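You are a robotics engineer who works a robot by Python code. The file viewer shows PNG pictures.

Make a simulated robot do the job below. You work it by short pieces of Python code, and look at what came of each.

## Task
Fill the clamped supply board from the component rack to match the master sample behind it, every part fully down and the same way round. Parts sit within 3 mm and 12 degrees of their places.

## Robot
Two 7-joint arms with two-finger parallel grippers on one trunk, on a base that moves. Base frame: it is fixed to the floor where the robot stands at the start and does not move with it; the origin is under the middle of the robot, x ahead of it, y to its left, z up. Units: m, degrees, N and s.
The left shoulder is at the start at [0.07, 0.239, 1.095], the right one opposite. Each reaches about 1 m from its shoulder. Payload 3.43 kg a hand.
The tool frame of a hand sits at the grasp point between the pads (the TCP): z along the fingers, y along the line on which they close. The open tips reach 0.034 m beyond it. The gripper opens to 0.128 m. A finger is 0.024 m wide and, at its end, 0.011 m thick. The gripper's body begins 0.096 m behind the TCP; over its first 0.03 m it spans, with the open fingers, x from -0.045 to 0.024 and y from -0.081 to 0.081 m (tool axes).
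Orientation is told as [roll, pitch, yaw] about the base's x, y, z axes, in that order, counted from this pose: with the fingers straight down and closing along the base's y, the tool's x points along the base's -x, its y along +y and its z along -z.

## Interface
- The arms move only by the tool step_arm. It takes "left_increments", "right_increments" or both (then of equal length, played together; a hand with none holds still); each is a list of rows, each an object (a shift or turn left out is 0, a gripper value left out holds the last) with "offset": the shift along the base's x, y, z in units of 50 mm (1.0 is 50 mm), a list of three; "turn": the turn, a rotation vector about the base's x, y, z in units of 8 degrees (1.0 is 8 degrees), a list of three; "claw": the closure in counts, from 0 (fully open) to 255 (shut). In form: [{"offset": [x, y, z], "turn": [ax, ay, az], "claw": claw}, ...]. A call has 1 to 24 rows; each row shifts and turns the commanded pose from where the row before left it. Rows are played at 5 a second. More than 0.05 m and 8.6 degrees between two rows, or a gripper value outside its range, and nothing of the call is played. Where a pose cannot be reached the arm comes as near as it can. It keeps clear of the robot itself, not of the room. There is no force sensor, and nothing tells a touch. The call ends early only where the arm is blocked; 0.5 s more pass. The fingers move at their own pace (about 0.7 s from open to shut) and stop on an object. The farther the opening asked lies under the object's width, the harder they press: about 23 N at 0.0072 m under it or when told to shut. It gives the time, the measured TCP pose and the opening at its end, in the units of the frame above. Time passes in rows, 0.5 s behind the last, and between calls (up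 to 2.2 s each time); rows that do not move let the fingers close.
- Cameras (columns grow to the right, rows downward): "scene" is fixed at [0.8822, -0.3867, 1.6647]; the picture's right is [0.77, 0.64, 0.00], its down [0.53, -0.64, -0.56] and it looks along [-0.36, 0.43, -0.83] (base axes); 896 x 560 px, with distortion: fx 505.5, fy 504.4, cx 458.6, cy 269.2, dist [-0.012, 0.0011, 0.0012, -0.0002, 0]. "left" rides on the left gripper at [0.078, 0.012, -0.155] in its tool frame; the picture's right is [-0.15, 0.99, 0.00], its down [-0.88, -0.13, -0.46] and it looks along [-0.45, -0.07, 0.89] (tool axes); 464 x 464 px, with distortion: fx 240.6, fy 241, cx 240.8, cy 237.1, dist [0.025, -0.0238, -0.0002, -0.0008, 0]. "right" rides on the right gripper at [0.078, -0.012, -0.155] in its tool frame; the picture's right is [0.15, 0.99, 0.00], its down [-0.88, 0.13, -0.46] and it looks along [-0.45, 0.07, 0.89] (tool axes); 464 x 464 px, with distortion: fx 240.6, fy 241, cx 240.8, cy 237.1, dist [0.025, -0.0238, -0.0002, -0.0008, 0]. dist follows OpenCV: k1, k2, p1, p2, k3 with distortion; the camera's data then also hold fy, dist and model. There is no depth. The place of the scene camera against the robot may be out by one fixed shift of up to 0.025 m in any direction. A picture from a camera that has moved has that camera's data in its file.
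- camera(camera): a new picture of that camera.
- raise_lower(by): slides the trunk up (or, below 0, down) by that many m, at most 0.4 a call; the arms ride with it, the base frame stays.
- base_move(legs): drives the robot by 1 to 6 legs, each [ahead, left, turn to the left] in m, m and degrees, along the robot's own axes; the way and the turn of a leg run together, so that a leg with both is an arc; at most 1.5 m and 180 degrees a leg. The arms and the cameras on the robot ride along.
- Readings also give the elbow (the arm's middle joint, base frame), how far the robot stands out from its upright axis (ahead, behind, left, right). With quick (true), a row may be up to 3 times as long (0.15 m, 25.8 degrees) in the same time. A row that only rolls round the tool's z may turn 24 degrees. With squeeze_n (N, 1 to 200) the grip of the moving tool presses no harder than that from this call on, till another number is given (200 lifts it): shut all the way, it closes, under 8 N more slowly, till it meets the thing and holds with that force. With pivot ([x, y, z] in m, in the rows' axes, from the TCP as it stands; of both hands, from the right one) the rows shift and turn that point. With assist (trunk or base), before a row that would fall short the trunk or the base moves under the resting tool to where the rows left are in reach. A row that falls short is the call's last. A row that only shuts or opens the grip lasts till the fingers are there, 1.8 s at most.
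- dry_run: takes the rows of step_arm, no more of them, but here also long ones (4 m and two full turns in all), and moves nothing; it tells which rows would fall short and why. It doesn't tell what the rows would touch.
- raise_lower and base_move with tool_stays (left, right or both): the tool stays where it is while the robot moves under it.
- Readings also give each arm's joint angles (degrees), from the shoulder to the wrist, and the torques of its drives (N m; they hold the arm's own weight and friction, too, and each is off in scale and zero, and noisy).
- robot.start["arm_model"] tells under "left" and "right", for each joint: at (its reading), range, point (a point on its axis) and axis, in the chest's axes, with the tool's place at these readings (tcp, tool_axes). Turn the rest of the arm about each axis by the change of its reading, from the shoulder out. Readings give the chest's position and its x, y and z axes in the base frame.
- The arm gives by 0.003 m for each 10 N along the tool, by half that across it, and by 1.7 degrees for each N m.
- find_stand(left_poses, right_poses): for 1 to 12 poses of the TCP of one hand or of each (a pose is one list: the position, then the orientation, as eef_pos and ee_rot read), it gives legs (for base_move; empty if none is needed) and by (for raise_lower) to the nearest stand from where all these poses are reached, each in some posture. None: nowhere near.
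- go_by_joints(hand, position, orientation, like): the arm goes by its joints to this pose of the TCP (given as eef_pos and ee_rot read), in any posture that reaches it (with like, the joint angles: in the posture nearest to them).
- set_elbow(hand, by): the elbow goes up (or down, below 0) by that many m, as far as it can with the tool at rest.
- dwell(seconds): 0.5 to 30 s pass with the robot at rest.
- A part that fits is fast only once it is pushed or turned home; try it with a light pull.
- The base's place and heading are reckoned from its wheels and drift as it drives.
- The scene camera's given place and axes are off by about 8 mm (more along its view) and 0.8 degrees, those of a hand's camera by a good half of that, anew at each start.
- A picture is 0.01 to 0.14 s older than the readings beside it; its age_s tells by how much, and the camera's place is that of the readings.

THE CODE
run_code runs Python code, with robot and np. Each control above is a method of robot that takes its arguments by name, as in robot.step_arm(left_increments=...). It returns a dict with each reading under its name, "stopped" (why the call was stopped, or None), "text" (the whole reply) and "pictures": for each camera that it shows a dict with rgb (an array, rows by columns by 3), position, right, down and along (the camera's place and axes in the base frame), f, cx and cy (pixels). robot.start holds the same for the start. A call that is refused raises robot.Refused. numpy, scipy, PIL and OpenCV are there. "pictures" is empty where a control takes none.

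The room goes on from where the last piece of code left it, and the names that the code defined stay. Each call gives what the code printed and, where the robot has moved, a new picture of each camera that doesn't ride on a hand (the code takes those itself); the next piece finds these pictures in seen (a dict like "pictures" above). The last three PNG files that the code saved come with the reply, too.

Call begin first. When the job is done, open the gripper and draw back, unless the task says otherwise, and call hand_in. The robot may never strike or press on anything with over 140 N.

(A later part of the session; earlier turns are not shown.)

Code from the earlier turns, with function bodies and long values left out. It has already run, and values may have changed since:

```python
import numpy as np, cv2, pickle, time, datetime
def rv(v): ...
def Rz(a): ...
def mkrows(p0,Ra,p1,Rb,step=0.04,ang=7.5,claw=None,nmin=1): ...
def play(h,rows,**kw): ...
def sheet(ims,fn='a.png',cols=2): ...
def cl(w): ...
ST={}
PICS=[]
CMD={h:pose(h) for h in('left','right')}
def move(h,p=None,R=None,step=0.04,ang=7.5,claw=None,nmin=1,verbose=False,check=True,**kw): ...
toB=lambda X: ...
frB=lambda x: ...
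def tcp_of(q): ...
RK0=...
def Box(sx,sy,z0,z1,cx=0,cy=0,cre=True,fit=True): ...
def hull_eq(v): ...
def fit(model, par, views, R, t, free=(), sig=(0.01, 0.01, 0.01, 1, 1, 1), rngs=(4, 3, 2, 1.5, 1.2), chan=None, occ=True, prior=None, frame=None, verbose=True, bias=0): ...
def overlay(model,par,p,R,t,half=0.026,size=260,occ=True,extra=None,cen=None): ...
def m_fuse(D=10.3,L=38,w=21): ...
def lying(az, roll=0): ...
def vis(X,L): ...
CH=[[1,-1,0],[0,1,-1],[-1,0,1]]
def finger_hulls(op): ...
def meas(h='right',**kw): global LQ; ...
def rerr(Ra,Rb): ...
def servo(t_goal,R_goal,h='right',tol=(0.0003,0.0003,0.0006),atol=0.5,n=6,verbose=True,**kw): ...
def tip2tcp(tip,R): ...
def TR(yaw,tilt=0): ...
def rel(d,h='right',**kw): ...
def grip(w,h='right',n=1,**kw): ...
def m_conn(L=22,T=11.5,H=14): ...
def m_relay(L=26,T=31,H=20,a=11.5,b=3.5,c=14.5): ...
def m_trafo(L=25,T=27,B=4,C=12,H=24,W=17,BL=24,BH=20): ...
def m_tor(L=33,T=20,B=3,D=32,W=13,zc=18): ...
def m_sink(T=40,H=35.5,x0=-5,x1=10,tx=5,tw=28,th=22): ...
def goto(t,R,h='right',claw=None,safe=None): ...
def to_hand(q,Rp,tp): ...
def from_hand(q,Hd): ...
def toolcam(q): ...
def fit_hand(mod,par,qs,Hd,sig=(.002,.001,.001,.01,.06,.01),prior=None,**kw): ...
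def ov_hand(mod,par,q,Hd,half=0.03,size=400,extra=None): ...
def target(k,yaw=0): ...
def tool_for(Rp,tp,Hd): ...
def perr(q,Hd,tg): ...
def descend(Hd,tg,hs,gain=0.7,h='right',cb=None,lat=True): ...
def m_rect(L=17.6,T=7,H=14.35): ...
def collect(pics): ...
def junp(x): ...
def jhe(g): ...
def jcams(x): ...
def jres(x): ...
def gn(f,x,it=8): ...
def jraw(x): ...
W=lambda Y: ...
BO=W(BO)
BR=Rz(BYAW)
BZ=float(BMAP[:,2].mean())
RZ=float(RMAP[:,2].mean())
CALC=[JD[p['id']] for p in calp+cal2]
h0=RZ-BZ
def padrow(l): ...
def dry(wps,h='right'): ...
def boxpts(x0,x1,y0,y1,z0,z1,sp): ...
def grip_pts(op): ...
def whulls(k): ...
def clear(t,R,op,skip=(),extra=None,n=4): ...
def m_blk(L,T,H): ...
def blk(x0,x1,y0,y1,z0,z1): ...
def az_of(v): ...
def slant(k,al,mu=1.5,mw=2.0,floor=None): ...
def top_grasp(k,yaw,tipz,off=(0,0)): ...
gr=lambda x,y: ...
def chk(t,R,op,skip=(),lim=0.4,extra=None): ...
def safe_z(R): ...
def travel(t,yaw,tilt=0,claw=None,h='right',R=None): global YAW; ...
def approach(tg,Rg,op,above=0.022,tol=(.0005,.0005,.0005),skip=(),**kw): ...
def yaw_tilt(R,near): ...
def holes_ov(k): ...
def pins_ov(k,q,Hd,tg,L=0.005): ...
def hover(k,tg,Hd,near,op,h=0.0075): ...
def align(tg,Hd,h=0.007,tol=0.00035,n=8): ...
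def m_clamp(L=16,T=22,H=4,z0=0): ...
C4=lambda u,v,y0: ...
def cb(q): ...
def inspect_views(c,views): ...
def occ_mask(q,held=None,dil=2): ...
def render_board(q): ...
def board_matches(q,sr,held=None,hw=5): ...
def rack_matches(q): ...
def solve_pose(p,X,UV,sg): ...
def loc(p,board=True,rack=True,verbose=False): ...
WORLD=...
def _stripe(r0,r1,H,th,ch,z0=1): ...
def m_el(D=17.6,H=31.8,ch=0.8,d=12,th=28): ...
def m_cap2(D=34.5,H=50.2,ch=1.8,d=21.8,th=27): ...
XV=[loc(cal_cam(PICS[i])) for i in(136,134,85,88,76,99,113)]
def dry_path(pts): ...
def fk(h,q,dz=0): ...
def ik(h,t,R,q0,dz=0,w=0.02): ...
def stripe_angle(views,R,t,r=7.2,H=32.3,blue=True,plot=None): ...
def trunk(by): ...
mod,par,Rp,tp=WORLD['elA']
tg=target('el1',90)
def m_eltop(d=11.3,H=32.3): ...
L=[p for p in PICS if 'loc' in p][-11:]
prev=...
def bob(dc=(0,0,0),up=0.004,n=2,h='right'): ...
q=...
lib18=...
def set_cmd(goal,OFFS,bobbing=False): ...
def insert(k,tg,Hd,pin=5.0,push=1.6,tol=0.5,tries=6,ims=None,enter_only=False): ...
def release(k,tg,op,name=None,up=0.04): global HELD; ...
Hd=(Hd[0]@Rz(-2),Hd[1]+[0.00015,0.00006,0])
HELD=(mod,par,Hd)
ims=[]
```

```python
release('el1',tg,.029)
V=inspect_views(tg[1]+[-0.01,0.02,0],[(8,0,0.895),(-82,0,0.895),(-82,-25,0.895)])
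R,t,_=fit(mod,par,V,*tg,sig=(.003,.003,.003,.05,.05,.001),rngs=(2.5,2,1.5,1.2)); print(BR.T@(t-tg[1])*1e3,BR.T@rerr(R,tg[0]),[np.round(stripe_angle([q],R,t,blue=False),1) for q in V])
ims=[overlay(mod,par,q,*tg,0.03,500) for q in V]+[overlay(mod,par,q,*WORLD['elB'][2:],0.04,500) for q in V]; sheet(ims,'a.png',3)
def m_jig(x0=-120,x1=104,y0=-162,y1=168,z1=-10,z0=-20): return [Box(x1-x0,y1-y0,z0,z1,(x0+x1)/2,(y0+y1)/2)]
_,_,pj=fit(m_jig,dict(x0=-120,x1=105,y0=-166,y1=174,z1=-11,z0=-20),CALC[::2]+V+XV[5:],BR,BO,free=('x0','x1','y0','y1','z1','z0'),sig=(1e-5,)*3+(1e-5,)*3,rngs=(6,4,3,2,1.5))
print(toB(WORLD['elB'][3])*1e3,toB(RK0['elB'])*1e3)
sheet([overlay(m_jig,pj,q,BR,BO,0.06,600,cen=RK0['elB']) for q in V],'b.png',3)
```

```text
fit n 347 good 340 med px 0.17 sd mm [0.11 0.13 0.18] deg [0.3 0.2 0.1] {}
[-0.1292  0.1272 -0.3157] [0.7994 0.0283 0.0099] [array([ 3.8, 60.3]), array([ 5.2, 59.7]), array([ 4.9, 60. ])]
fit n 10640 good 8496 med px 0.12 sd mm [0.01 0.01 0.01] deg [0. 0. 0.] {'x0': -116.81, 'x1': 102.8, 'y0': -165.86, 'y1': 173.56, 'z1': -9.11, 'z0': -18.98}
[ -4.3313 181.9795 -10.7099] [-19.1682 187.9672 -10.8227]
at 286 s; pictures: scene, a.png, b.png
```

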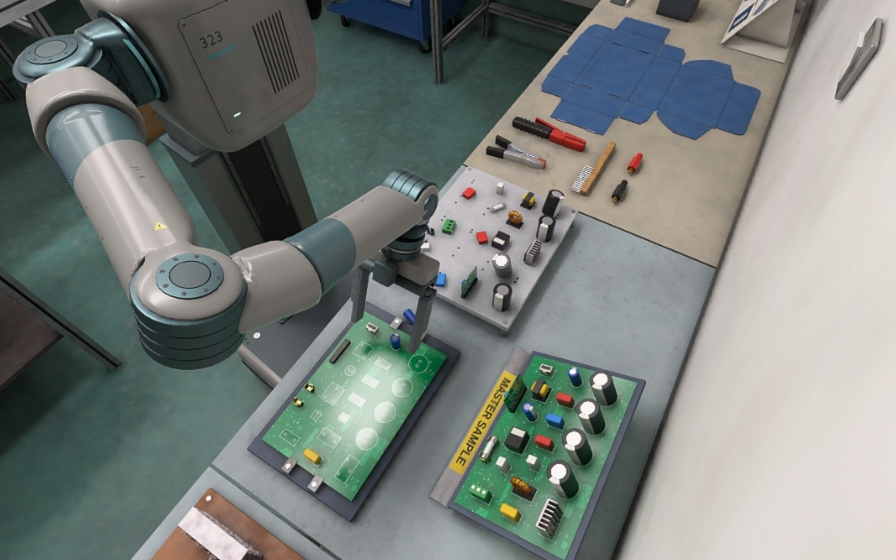

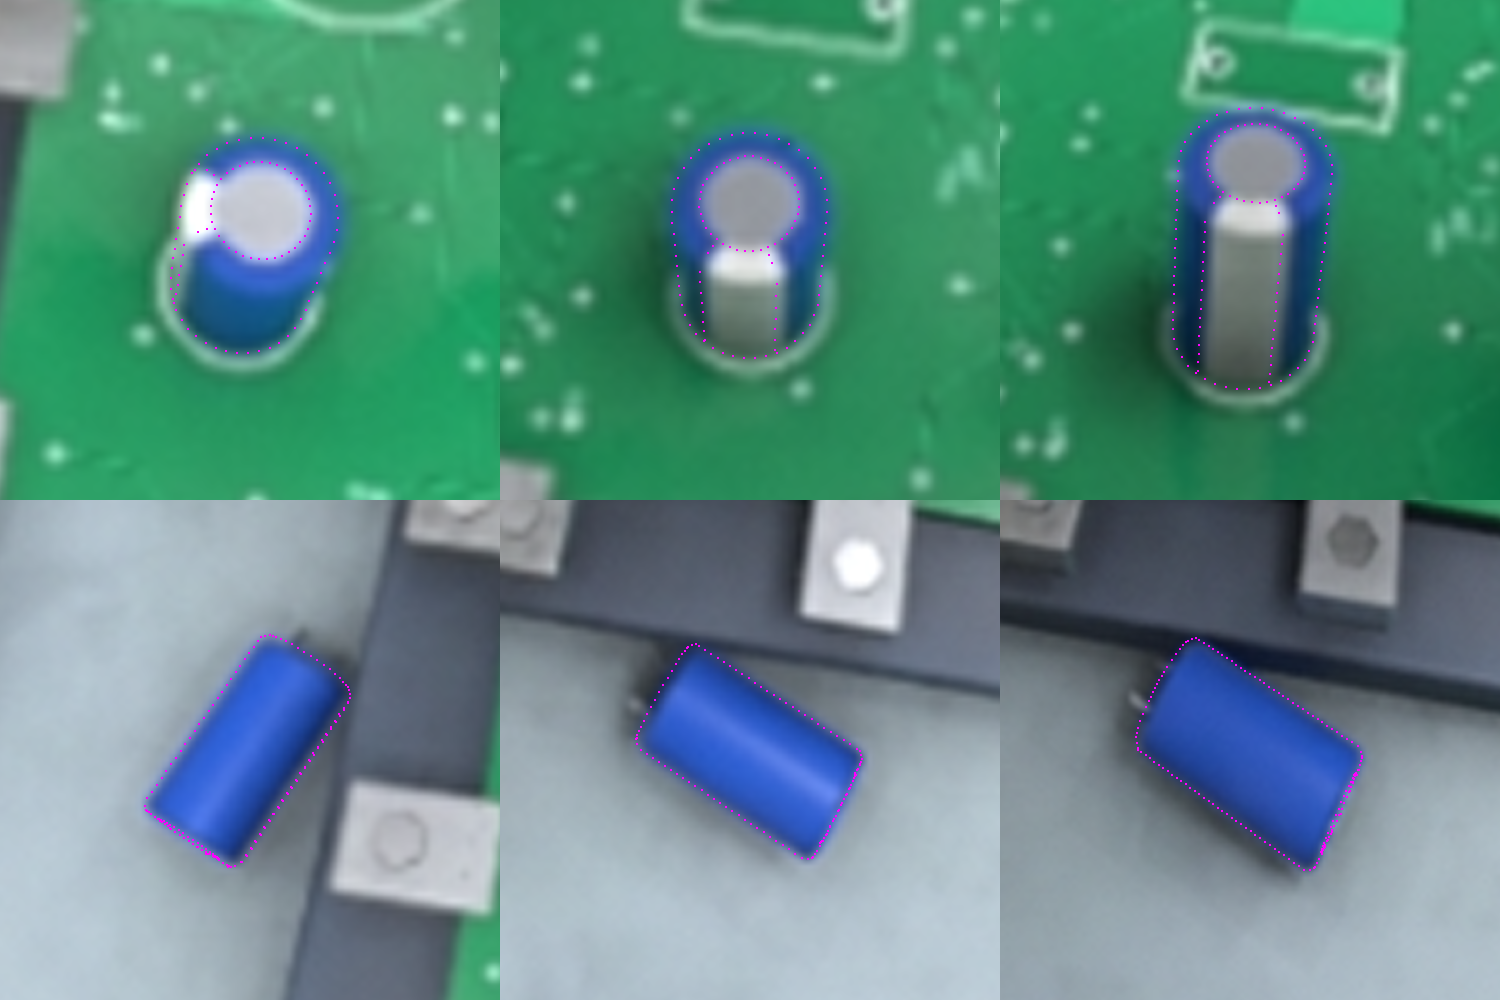

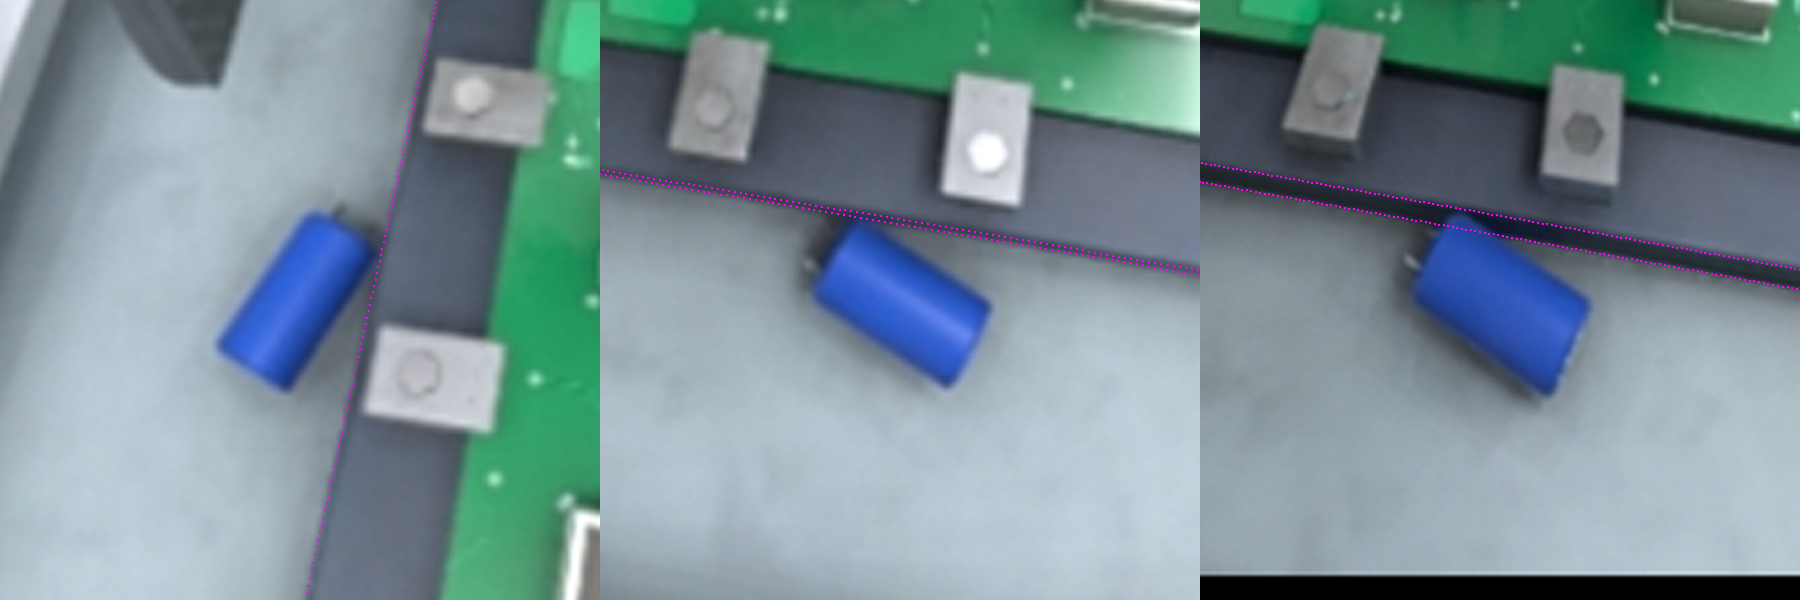

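```python
WORLD['jig']=blk(-116.8,102.8,-165.9,173.6,-19.5,-9.1); TZ=BZ-0.0195; WORLD['table']=blk(-150,450,-900,1200,-40,-19.5)
for k,c in(('cl1',(23,156.9)),('cl2',(-32,156.9)),('cl3',(23,-149.3)),('cl4',(-32,-149.3))): WORLD[k]=blk(c[0]-8,c[0]+8,c[1]-12,c[1]+12,-9,2.6)
lib19=r'''
def pick(k,tg_,Rg,op,near,chan=None,above=0.022,sig=(.0007,.001,.0003,.005,.015,.005),lift=0.03,ims=None,skip=()):
    global HELD
    mod,par,Rp,tp=WORLD[k]; chk(tg_,Rg,op,skip); y,ti=yaw_tilt(Rg,near)
    travel(tg_,y,ti,claw=cl(op),R=Rg); print(ST['right_joint angles'])
    q,t,R=approach(tg_,Rg,op,above=above,skip=skip); hw=max(0.03,par.get('H',20)*0.0008)
    if ims is not None: ims.append(overlay(mod,par,q,Rp,tp,hw,380))
    print('closed on',grip(0)); q1,t,R=meas(); Hd0=to_hand(q1,Rp,tp); del WORLD[k]; HELD=(mod,par,Hd0)
    rel([0,0,0.008],step=0.003,check=False); rel([0,0,lift-0.008],step=0.008); q2,t,R=meas(); print('holding',ST['right_opening'])
    Hd=fit_hand(mod,par,[q1,q2],Hd0,sig=sig,chan=chan); HELD=(mod,par,Hd)
    if ims is not None: ims+=[ov_hand(mod,par,q1,Hd0,hw,380),ov_hand(mod,par,q2,Hd,hw,380)]
    return Hd
def check_placed(name,tg,V,chan=None):
    mod,par=WORLD[name][:2]
    R,t,_=fit(mod,par,V,*tg,sig=(.003,.003,.003,.03,.03,.08),rngs=(2.5,2,1.5,1.2),chan=chan,verbose=False); print(name,'placed: mm',(BR.T@(t-tg[1])*1e3).round(2),'deg',(BR.T@rerr(R,tg[0])).round(1))
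    return [overlay(mod,par,q,*tg,max(0.028,par.get('H',20)*0.0008),380) for q in V]
'''
open('lib19.py','w').write(lib19); exec(lib19)
ims=[]; Hd=pick('blue',*slant('blue',52,mu=1.7,mw=2.3),.035,-147,chan=CH,ims=ims)
tg=target('blue'); q=hover('blue',tg,Hd,-262,.035); ims.append(ov_hand(*HELD[:2],q,Hd,size=380)); sheet(ims,'a.png',5)
```

```text
clear [(1.7, 'rack'), (4.2, 'blue')]
Traceback (most recent call last):
  File "code74", line 22, in <module>
    ims=[]; Hd=pick('blue',*slant('blue',52,mu=1.7,mw=2.3),.035,-147,chan=CH,ims=ims)
               ~~~~^^^^^^^^^^^^^^^^^^^^^^^^^^^^^^^^^^^^^^^^^^^^^^^^^^^^^^^^^^^^^^^^^^
RuntimeError: right hand would fall short: row 5 (row 5: joint 4, 5 at its end (1 is at the shoulder); short by 0.001 m and 3.0 degrees; another posture of the arm reaches the last pose; with assist the robot looks for a place from which the rows are in reach)
at 287 s; pictures: scene
```

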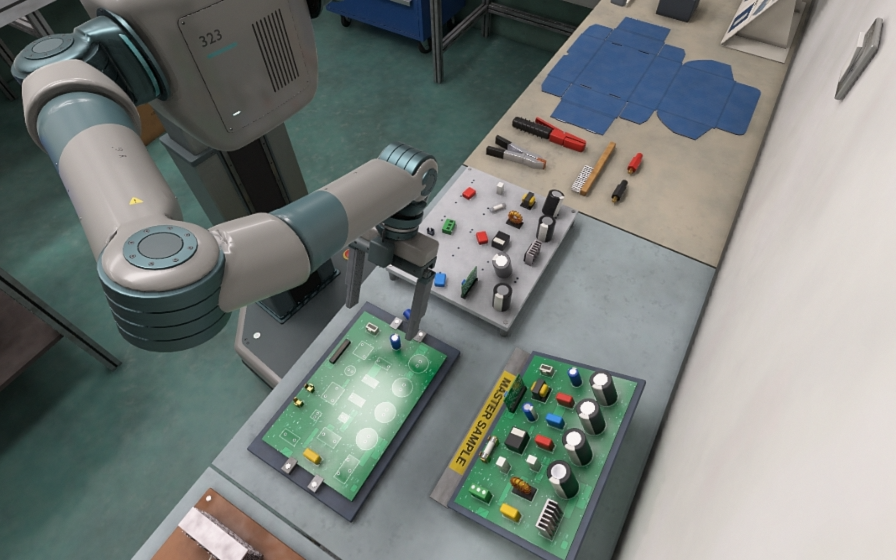

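```python
for al in(52,45):
    tg_,Rg=slant('blue',al,mu=1.7,mw=2.3); y,ti=yaw_tilt(Rg,-147); a=np.r_[tg_[:2],0.945]; b=np.r_[tg_[:2],0.895]
    print(al,dry_path([(a,y,0),(b,y,0),(b,y,ti),(tg_,y,ti)]))
    print(ik('right',tg_,Rg,[80,35,-110,135,-140,60,40]))
for az in(-60,-82):
    Rg=TR(az,52); tg_=tip2tcp(frB([-0.06,0.29,h0+.01]),Rg); a=np.r_[tg_[:2],0.945]
    print(az,dry_path([(a,az,0),(a,az,52),(tg_,az,52)]),ik('right',tg_,Rg,[80,35,-110,120,-60,50,-40]))
```

```text
52 right hand would fall short: row 6, 7 (row 6: joint 5 at its end (1 is at the shoulder); short by 0.001 m and 8.0 degrees; another posture of the arm reaches the last pose; with assist the robot looks for a place from which the rows are in reach)
(array([ -14. ,  -23. ,   -6.4,  132.7, -164. ,   77.5,  -41.7]), 18.3, 0.0, array([ 0.01, -0.07,  0.85]))
45 right hand would fall short: row 6 (row 6: joint 5 at its end (1 is at the shoulder); short by 0.032 m and 1.0 degrees; another posture of the arm reaches the last pose; with assist the robot looks for a place from which the rows are in reach)
(array([  71.1,   23.7, -110.3,  132.7, -164. ,   78.8,   88.8]), 8.4, 0.0, array([ 0.45, -0.38,  1.1 ]))
-60 every row is in reach (array([ 54.1,  32.7, -77.6, 103.3, -75. ,  60.6, -65.6]), 0.0, 40.7, array([ 0.38, -0.44,  1.03]))
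-82 every row is in reach (array([ 47.2,  39.1, -75.3, 117.3, -97.7,  46.3, -35.6]), 0.0, 26.7, array([ 0.33, -0.48,  1.01]))
at 287 s; pictures: scene
```

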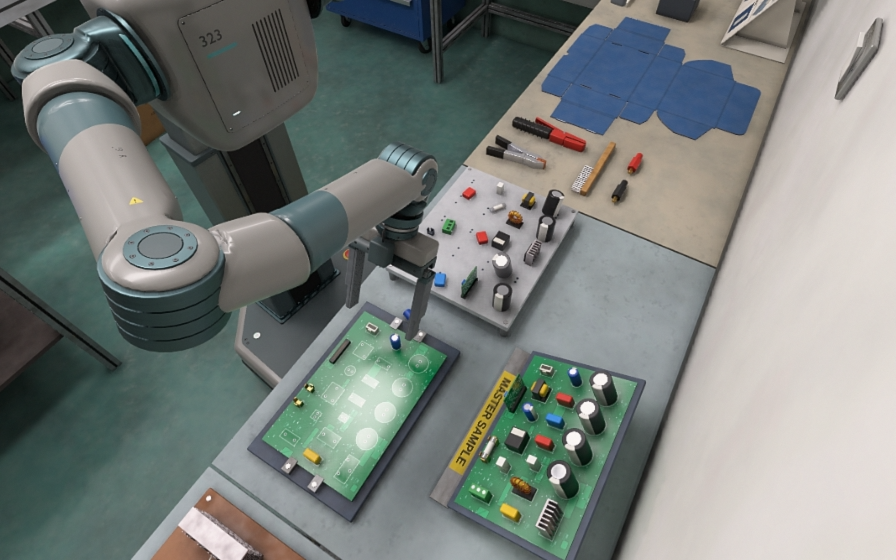

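```python
lib20=r'''
def put_down(k,Hd,Rp,tp,op,near,ims=None,chan=None,gap=0.0004):
    global HELD
    mod,par=HELD[:2]; tt,Rt=tool_for(Rp,tp,Hd); chk(tt,Rt,op); y,ti=yaw_tilt(Rt,near)
    travel(tt,y,ti,R=Rt); move('right',tt+[0,0,0.012]); servo(tt+[0,0,0.008],Rt,tol=(.001,.001,.0008),n=2,verbose=False)
    q,t,R=servo(tt+[0,0,gap],Rt,tol=(.0015,.0015,.0005),n=3); Rp,tp=from_hand(q,Hd)
    grip(op); HELD=None; WORLD[k]=(mod,par,Rp,tp); q1=meas()[0]; rel([0,0,0.035],step=0.01); q2=meas()[0]
    return [q1,q2]
def refit_lying(k,V,zc,chan=None,roll=0,ims=None):
    mod,par,R,t=WORLD[k]; R=lying(az_of(R[:,2]),roll); t=np.r_[t[:2],zc]
    R,t2,_=fit(mod,par,V,R,t,chan=chan,sig=(.004,.004,.0001,1e-3,1e-3,.1),rngs=(3,2,1.5,1.2,1)); WORLD[k]=(mod,par,R,t2)
    print(k,'lies',(toB(t2)*1e3).round(1),'moved',((t2-t)*1e3).round(1),'top az',round(az_of(R[:,2]),1))
    if ims is not None: ims.append(overlay(mod,par,V[-1],R,t2,0.03,380))
def stage(k,op,cen=(-25,305),az=-65,chan=None,ims=None,tipz=0.003,zc=None):
    mod,par,Rp,tp=WORLD[k]; a0=az_of(Rp[:,2]); zc=zc or tp[2]
    Hd=pick(k,*top_grasp(k,a0,RZ+tipz),op,a0,chan=chan,ims=ims)
    R=lying(az); c=frB([cen[0]/1e3,cen[1]/1e3,0]); t=np.r_[c[:2],zc]-R[:,2]*par['H']/2e3
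    V=put_down(k,Hd,R,t,op,az); refit_lying(k,V,zc,chan,ims=ims)
'''
open('lib20.py','w').write(lib20); exec(lib20)
ims=[]; stage('blue',.035,chan=CH,ims=ims); sheet(ims,'a.png',5); print(clear(*slant('blue',52,mu=1.7,mw=2.3),.035))
```

```text
clear [(3.0, 'rack'), (4.2, 'blue'), (24.8, 'card')]
[88.1, 14.4, -96.0, 110.8, -94.4, 84.6, 63.7]
servo 3 err mm [-0.29  0.15  0.16] deg [-0.09 -0.27 -0.16] (59, 6) 0.09
servo 1 err mm [0.43 0.47 0.06] deg [-0.08 -0.27 -0.18] (45, 5) 0.09
servo 2 err mm [ 0.13 -0.04  0.42] deg [-0.09 -0.27 -0.18] (45, 5) 0.08
closed on 0.0262
holding 0.0262
fit n 84 good 82 med px 0.18 sd mm [0.17 0.31 0.29] deg [0.3 0.8 0.3] {}
  in hand: moved mm [ 0.65  0.01 -0.07] deg [ 0.  0. -0.]  t [10.63  0.05 29.59]
clear [(2.4, 'rack'), (14.2, 'whL'), (19.2, 'rclip2')]
servo 1 err mm [-0.12  1.39  0.33] deg [-0.05  0.23 -0.01] (0, 12) 0.05
fit n 148 good 142 med px 0.26 sd mm [0.12 0.09 0.1 ] deg [0.1 0.1 0.6] {}
blue lies [-28.2 313.4  33. ] moved [-0.3  0.1 -0. ] top az -64.7
[(1.7, 'rack'), (4.2, 'blue'), (11.8, 'card'), (18.8, 'whL')]
at 309 s; pictures: scene, a.png
```

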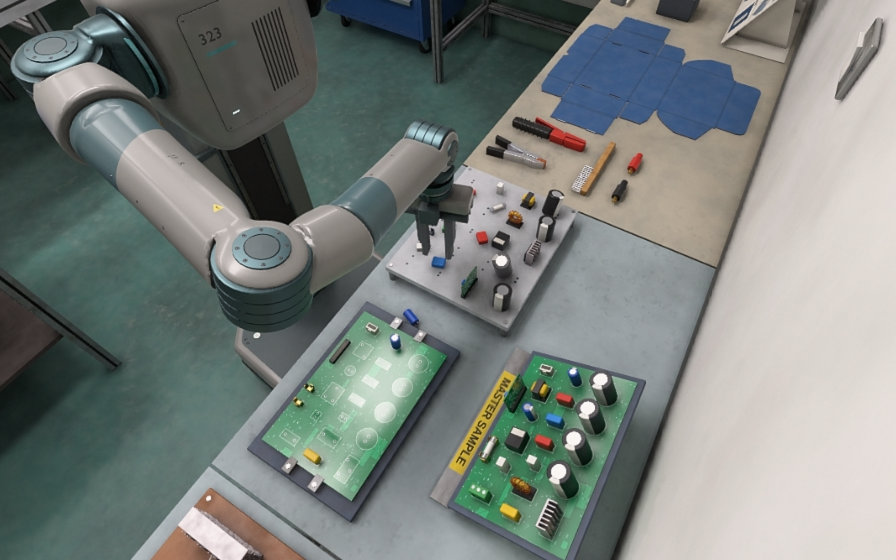

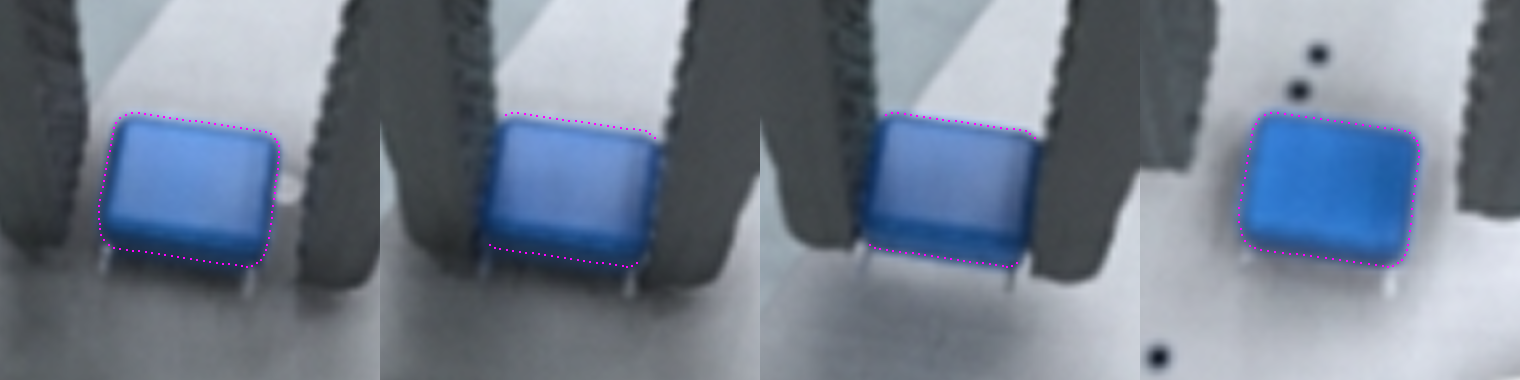

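```python
ims=[]; Hd=pick('blue',*slant('blue',52,mu=1.7,mw=2.5),.035,-65,chan=CH,ims=ims)
tg=target('blue'); q=hover('blue',tg,Hd,-262,.035); ims.append(ov_hand(*HELD[:2],q,Hd,size=380)); sheet(ims,'a.png',5)
H2=fit_hand(*HELD[:2],[q],Hd,sig=(.0007,.0003,.0003,.005,.015,.005),chan=CH)
if np.linalg.norm(H2[1]-Hd[1])<0.0008:
    ok=insert('blue',tg,Hd,ims=ims); sheet(ims,'a.png',4)
```

```text
clear [(1.7, 'rack'), (4.2, 'blue'), (11.8, 'card'), (19.0, 'whL')]
[65.1, 32.9, -79.4, 106.6, -70.3, 57.5, -55.7]
servo 1 err mm [ 0.3  -0.25 -0.43] deg [ 0.06 -0.08 -0.17] (0, 16) 0.05
servo 1 err mm [ 0.06 -0.54 -0.21] deg [ 0.06 -0.04 -0.16] (0, 17) 0.05
servo 3 err mm [-0.46 -0.03  0.23] deg [ 0.05 -0.04 -0.17] (0, 17) 0.05
closed on 0.0256
holding 0.0256
fit n 78 good 78 med px 0.15 sd mm [0.15 0.37 0.29] deg [0.3 0.9 0.3] {}
  in hand: moved mm [ 0.02  0.22 -0.09] deg [-0.   0.   0.1]  t [ 3.13 -0.47 44.16]
yaw,tilt -261.6 -38.0
clear [(2.4, 'board'), (11.5, 'jig'), (22.5, 'table')]
[71.1, 61.8, -82.4, 109.6, -69.2, 62.2, 119.4]
servo 1 err mm [ 0.1  -0.93 -0.59] deg [ 0.23 -0.06 -0.26] (191, 0) 0.15
fit n 40 good 39 med px 0.21 sd mm [0.17 0.27 0.29] deg [0.3 0.9 0.3] {}
  in hand: moved mm [-0.38  0.08 -0.14] deg [0.  0.1 0. ]  t [ 2.75 -0.38 44.02]
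above err [-0.16  0.15  6.03] deg [-0.2  0.2 -0.2] lag [-0.1  0.2 -0.5] 194 tq [18.03, 9.37, 7.5, 3.34]
enter err [ 0.26 -0.22  2.97] deg [-0.2  0.2 -0.2] lag [ 0.3 -0.1  0.2] 189 tq [18.18, 10.03, 7.95, 3.91]
down err [ 0.15 -0.62  1.2 ] deg [-0.1  0.2 -0.2] lag [ 0.2 -0.5  1. ] 193 tq [17.89, 9.85, 8.13, 3.26]
push err [ 0.4  -0.11  0.3 ] deg [-0.1  0.1 -0.2] lag [0.4 0.  2. ] 192 tq [16.63, 9.22, 7.57, 2.89]
at 337 s; pictures: scene, a.png
```

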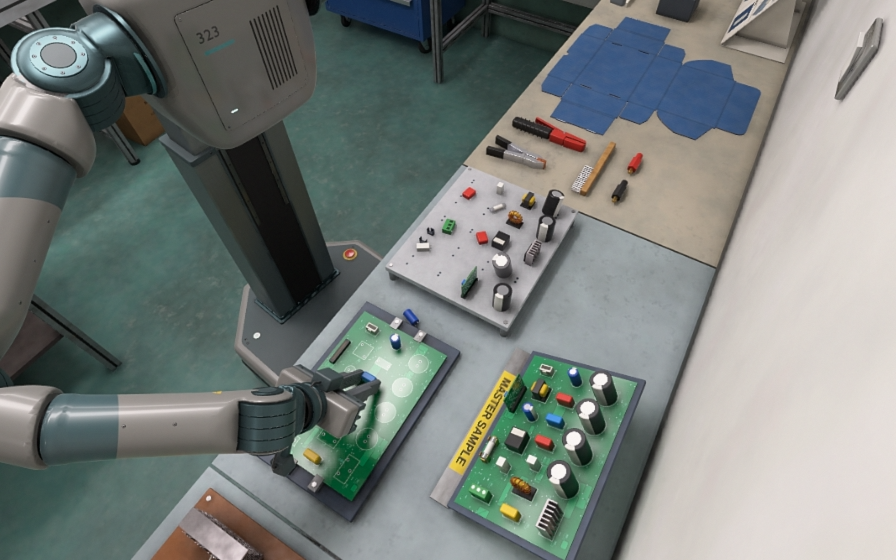

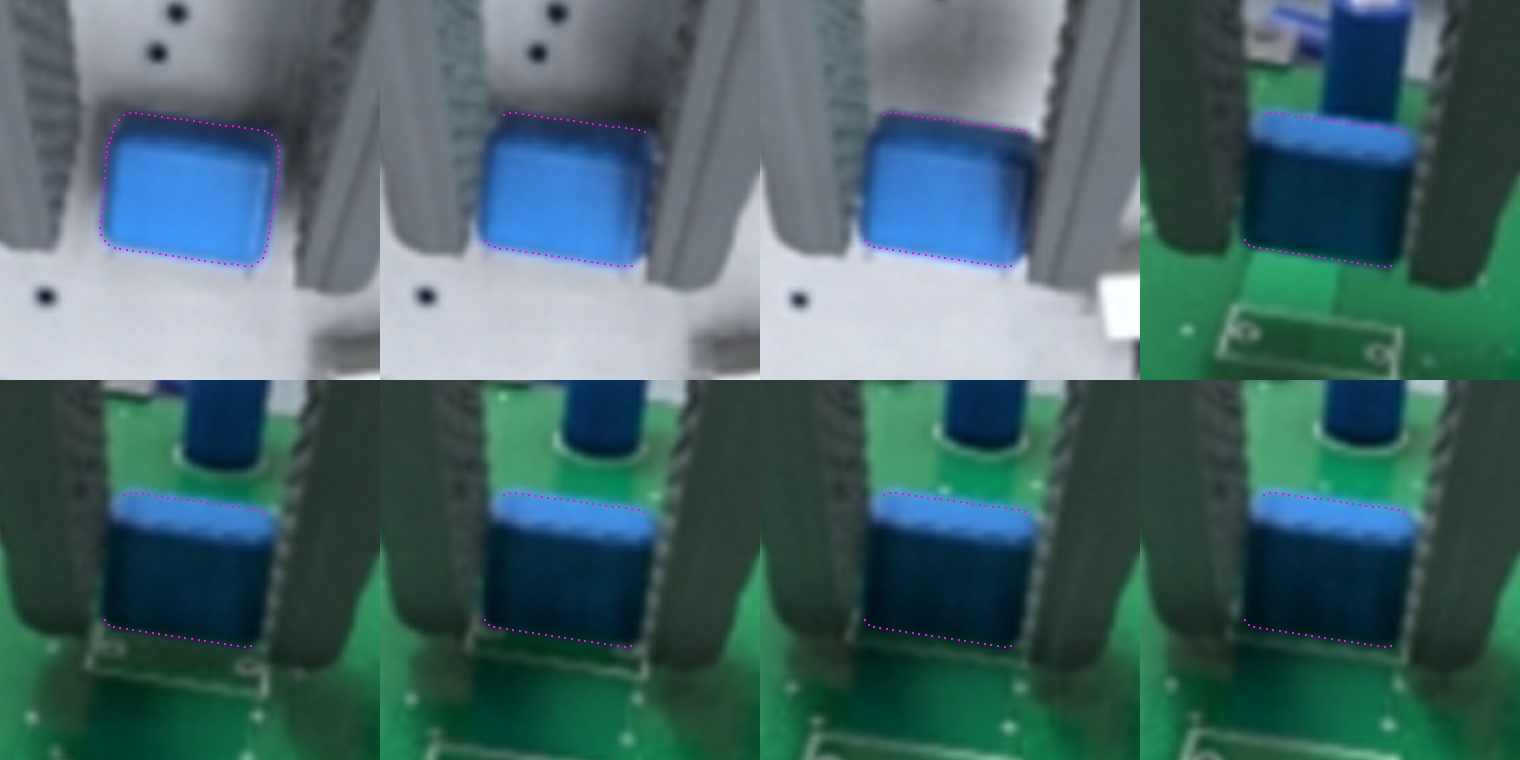

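```python
def do_lying(k,dest,op,chan=CH,near=-262,yaw=0,al=52,mw=2.5,st=True):
    global tg,Hd,ims
    ims=[]
    if st: stage(k,op,chan=chan,ims=ims); ims=ims[-1:]
    Hd=pick(k,*slant(k,al,mu=1.7,mw=mw),op,-65,chan=chan,ims=ims)
    tg=target(dest,yaw); q=hover(dest,tg,Hd,near,op); ims.append(ov_hand(*HELD[:2],q,Hd,size=380)); sheet(ims,'a.png',5)
    H2=fit_hand(*HELD[:2],[q],Hd,sig=(.0007,.0003,.0003,.005,.015,.005),chan=chan)
    if np.linalg.norm(H2[1]-Hd[1])>0.0008: print('shifted'); return False
    ok=insert(dest,tg,Hd,ims=ims); sheet(ims,'a.png',5); return ok
release('blue',tg,.035)
ok=do_lying('redA','red1',.035)
```

```text
clear [(3.0, 'rack'), (4.2, 'redA')]
[85.1, -16.6, -95.0, 92.4, -95.1, 86.3, 110.4]
servo 2 err mm [-0.54 -0.59 -0.4 ] deg [0.22 0.09 0.01] (0, 10) 0.06
servo 1 err mm [-0.22 -0.23 -0.53] deg [ 0.14  0.1  -0.03] (0, 9) 0.05
servo 2 err mm [ 0.16  0.03 -0.39] deg [ 0.22  0.1  -0.  ] (0, 9) 0.04
closed on 0.0261
holding 0.0261
fit n 82 good 81 med px 0.29 sd mm [0.16 0.33 0.28] deg [0.3 0.9 0.3] {}
  in hand: moved mm [ 0.18  0.33 -0.18] deg [ 0.  -0.1 -0. ]  t [10.98 -0.52 30.32]
clear [(2.9, 'rack'), (14.7, 'whL'), (19.6, 'rclip2')]
servo 1 err mm [-0.06  0.36  0.14] deg [ 0.12 -0.19  0.25] (0, 12) 0.08
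fit n 150 good 149 med px 0.26 sd mm [0.12 0.09 0.1 ] deg [0.1 0.1 0.6] {}
redA lies [-28.2 314.2  32.8] moved [-0.2 -0.1 -0. ] top az -64.4
clear [(1.7, 'rack'), (4.2, 'redA'), (11.5, 'card'), (18.6, 'whL')]
[65.2, 33.1, -79.9, 107.2, -70.6, 57.1, -55.7]
servo 1 err mm [-0.28 -0.3  -0.51] deg [ 0.08  0.16 -0.24] (0, 17) 0.07
servo 1 err mm [-0.04 -0.67 -0.89] deg [ 0.11  0.2  -0.2 ] (0, 18) 0.05
servo 3 err mm [-0.09  0.18  0.13] deg [ 0.07  0.2  -0.17] (0, 18) 0.04
closed on 0.0259
holding 0.0259
fit n 80 good 78 med px 0.13 sd mm [0.15 0.33 0.28] deg [0.3 0.9 0.3] {}
  in hand: moved mm [ 0.42  0.13 -0.08] deg [-0.  0.  0.]  t [ 3.11 -0.57 44.81]
yaw,tilt -261.9 -38.1
clear [(2.9, 'board'), (8.7, 'blue'), (12.0, 'jig'), (23.0, 'table')]
[69.8, 58.5, -81.7, 112.6, -73.4, 60.1, 125.8]
servo 1 err mm [-0.53 -0.82 -0.24] deg [-0.2   0.03  0.13] (169, 0) 0.14
fit n 40 good 39 med px 0.26 sd mm [0.17 0.25 0.29] deg [0.3 0.9 0.3] {}
  in hand: moved mm [-0.2   0.05 -0.1 ] deg [-0.  0.  0.]  t [ 2.91 -0.52 44.71]
above err [0.07 0.56 6.85] deg [ 0.2 -0.  -0. ] lag [-0.   0.4  0. ] 174 tq [17.87, 8.89, 7.44, 3.95]
enter err [ 0.14 -0.35  2.19] deg [ 0.1 -0.1 -0.1] lag [ 0.1 -0.4 -0.7] 177 tq [19.04, 8.32, 7.67, 5.08]
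down err [ 0.14 -0.31  0.53] deg [ 0.1 -0.1 -0.1] lag [ 0.1 -0.4  0.2] 182 tq [18.12, 7.92, 7.06, 4.58]
push err [ 0.42 -0.37  0.53] deg [0.3 0.  0. ] lag [ 0.5 -0.5  2. ] 183 tq [16.3, 8.35, 6.45, 2.49]
at 400 s; pictures: scene, a.png
```

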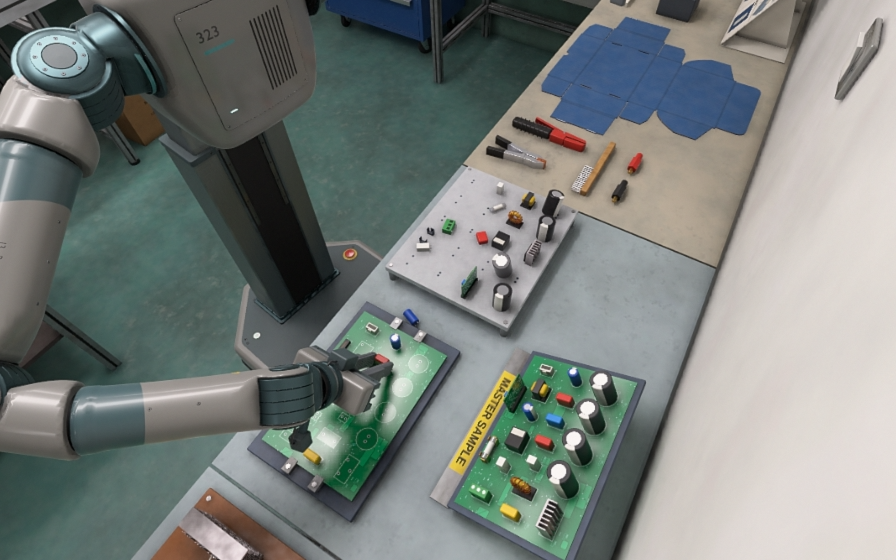

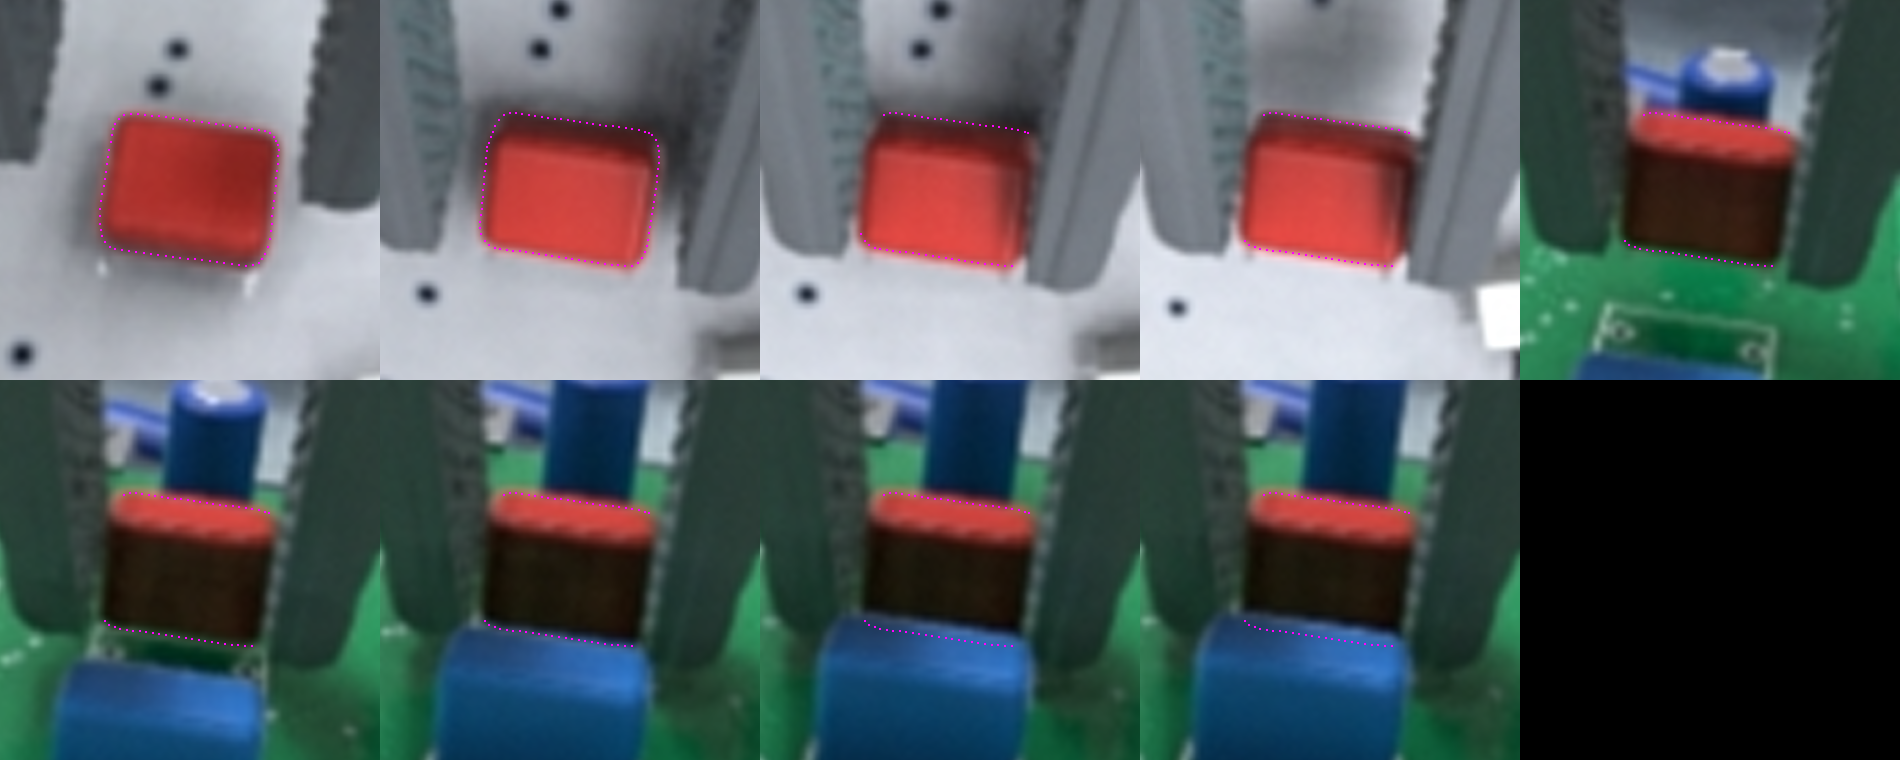

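```python
release('red1',tg,.035)
for k,op in(('redB',.034),('term',.038),('whL',.022)):
    a0=az_of(WORLD[k][2][:,2])
    for off in(0,4,8,-4,-8): print(k,round(a0),off,clear(*top_grasp(k,a0,RZ+.003,(off,0)),op))
```

```text
redB 52 0 [(2.2, 'relay'), (3.0, 'rack'), (3.7, 'redB')]
redB 52 4 [(-0.6, 'relay'), (3.0, 'rack'), (3.7, 'redB')]
redB 52 8 [(-3.4, 'relay'), (3.0, 'rack'), (3.7, 'redB')]
redB 52 -4 [(3.0, 'rack'), (3.7, 'redB'), (5.0, 'relay')]
redB 52 -8 [(3.0, 'rack'), (3.7, 'redB'), (7.9, 'relay')]
term -161 0 [(3.0, 'rack'), (3.8, 'term'), (9.6, 'rclip1'), (21.3, 'whL')]
term -161 4 [(3.0, 'rack'), (3.8, 'term'), (5.7, 'rclip1'), (21.2, 'whL')]
term -161 8 [(1.7, 'rclip1'), (3.0, 'rack'), (3.8, 'term'), (21.0, 'whL')]
term -161 -4 [(3.0, 'rack'), (3.8, 'term'), (13.5, 'rclip1'), (23.5, 'rclip2')]
term -161 -8 [(3.0, 'rack'), (3.8, 'term'), (17.4, 'rclip1'), (24.3, 'rclip2')]
whL -138 0 [(-3.9, 'rclip2'), (3.0, 'rack'), (4.0, 'whL'), (12.1, 'rclip1')]
whL -138 4 [(-4.2, 'rclip2'), (3.0, 'rack'), (4.0, 'whL'), (14.3, 'rclip1')]
whL -138 8 [(-4.3, 'rclip2'), (3.0, 'rack'), (4.0, 'whL'), (16.5, 'rclip1')]
whL -138 -4 [(-4.0, 'rclip2'), (3.0, 'rack'), (4.0, 'whL'), (9.9, 'rclip1')]
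whL -138 -8 [(-4.3, 'rclip2'), (3.0, 'rack'), (4.0, 'whL'), (7.7, 'rclip1')]
at 403 s; pictures: scene
```

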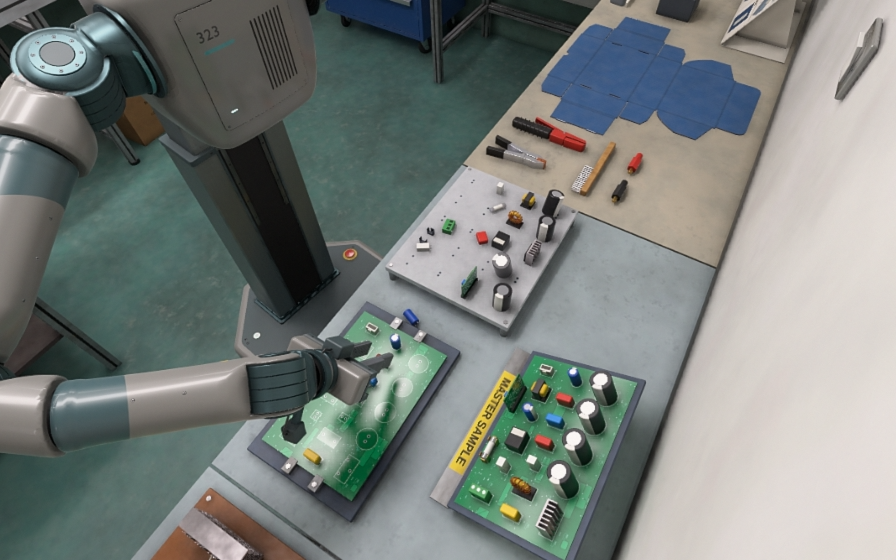

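```python
def stage(k,op,cen=(-25,305),az=-65,chan=None,ims=None,tipz=0.003,zc=None,off=(0,0)):
    mod,par,Rp,tp=WORLD[k]; a0=az_of(Rp[:,2]); zc=zc or tp[2]
    Hd=pick(k,*top_grasp(k,a0,RZ+tipz,off),op,a0,chan=chan,ims=ims)
    R=lying(az); c=frB([cen[0]/1e3,cen[1]/1e3,0]); t=np.r_[c[:2],zc]-R[:,2]*par['H']/2e3
    V=put_down(k,Hd,R,t,op,az); refit_lying(k,V,zc,chan,ims=ims)
im0=[]; stage('redB',.034,chan=CH,ims=im0,off=(-4,0),zc=RZ+.0068); sheet(im0,'b.png',5)
ok=do_lying('redB','red2',.035,st=False)
```

```text
clear [(3.0, 'rack'), (3.7, 'redB'), (5.0, 'relay')]
[89.5, -4.5, -98.7, 93.1, -91.2, 81.7, -134.6]
servo 1 err mm [ 0.12 -0.55  0.09] deg [-0.24  0.05  0.05] (0, 16) 0.04
servo 1 err mm [ 0.54 -0.31 -0.06] deg [-0.24  0.08  0.01] (0, 15) 0.06
servo 3 err mm [-0.11 -0.13  0.1 ] deg [-0.27  0.12  0.02] (0, 14) 0.06
closed on 0.0262
holding 0.0262
fit n 80 good 79 med px 0.14 sd mm [0.16 0.43 0.28] deg [0.3 0.8 0.3] {}
  in hand: moved mm [-0.25  0.02 -0.11] deg [ 0.  -0.1 -0. ]  t [ 6.37 -0.3  29.31]
clear [(2.0, 'rack'), (10.3, 'whL'), (17.6, 'rclip2')]
servo 1 err mm [0.95 0.16 0.04] deg [-0.12  0.05  0.15] (0, 12) 0.09
fit n 148 good 144 med px 0.24 sd mm [0.13 0.09 0.1 ] deg [0.1 0.1 0.6] {}
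redB lies [-28.7 314.6  32.9] moved [ 0.2 -0.1 -0. ] top az -65.1
clear [(1.7, 'rack'), (4.2, 'redB'), (12.7, 'card'), (17.6, 'whL')]
[64.9, 33.2, -79.7, 107.9, -71.2, 56.5, -54.9]
servo 3 err mm [-0.21 -0.63 -0.22] deg [-0.13  0.25  0.03] (0, 16) 0.06
servo 1 err mm [ 0.6  -0.38 -0.17] deg [-0.13  0.25  0.04] (0, 18) 0.04
servo 1 err mm [-0.23  0.42 -0.19] deg [-0.16  0.28  0.03] (0, 17) 0.05
closed on 0.0261
holding 0.0261
fit n 80 good 80 med px 0.14 sd mm [0.15 0.26 0.28] deg [0.3 0.9 0.3] {}
  in hand: moved mm [ 0.28  0.04 -0.1 ] deg [ 0.  0. -0.]  t [ 3.13 -0.73 44.69]
yaw,tilt -261.8 -38.0
clear [(2.9, 'board'), (12.0, 'jig'), (23.0, 'table'), (29.0, 'blue')]
[73.6, 65.0, -84.8, 107.0, -64.9, 63.5, 113.2]
servo 1 err mm [ 0.05  0.52 -0.6 ] deg [ 0.18 -0.07 -0.19] (185, 0) 0.13
fit n 40 good 40 med px 0.08 sd mm [0.16 0.24 0.29] deg [0.3 0.9 0.3] {}
  in hand: moved mm [ 0.06  0.01 -0.02] deg [-0.  0.  0.]  t [ 3.19 -0.71 44.67]
above err [ 0.48 -0.28  6.22] deg [-0.2  0.1  0.2] lag [ 0.5 -0.1 -0.4] 166 tq [17.74, 10.44, 8.12, 3.53]
enter err [-0.02 -0.08  2.97] deg [-0.2 -0.1  0.1] lag [-0.   0.   0.3] 159 tq [16.52, 10.51, 7.15, 4.13]
down err [-0.02 -0.09  1.16] deg [-0.2 -0.1  0.1] lag [-0.   0.   0.9] 162 tq [16.5, 9.5, 7.08, 3.47]
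push err [-0.02 -0.08  0.43] deg [-0.1  0.   0.1] lag [ 0.  -0.   2.1] 169 tq [15.95, 8.89, 5.85, 3.01]
at 464 s; pictures: scene, b.png, a.png
```

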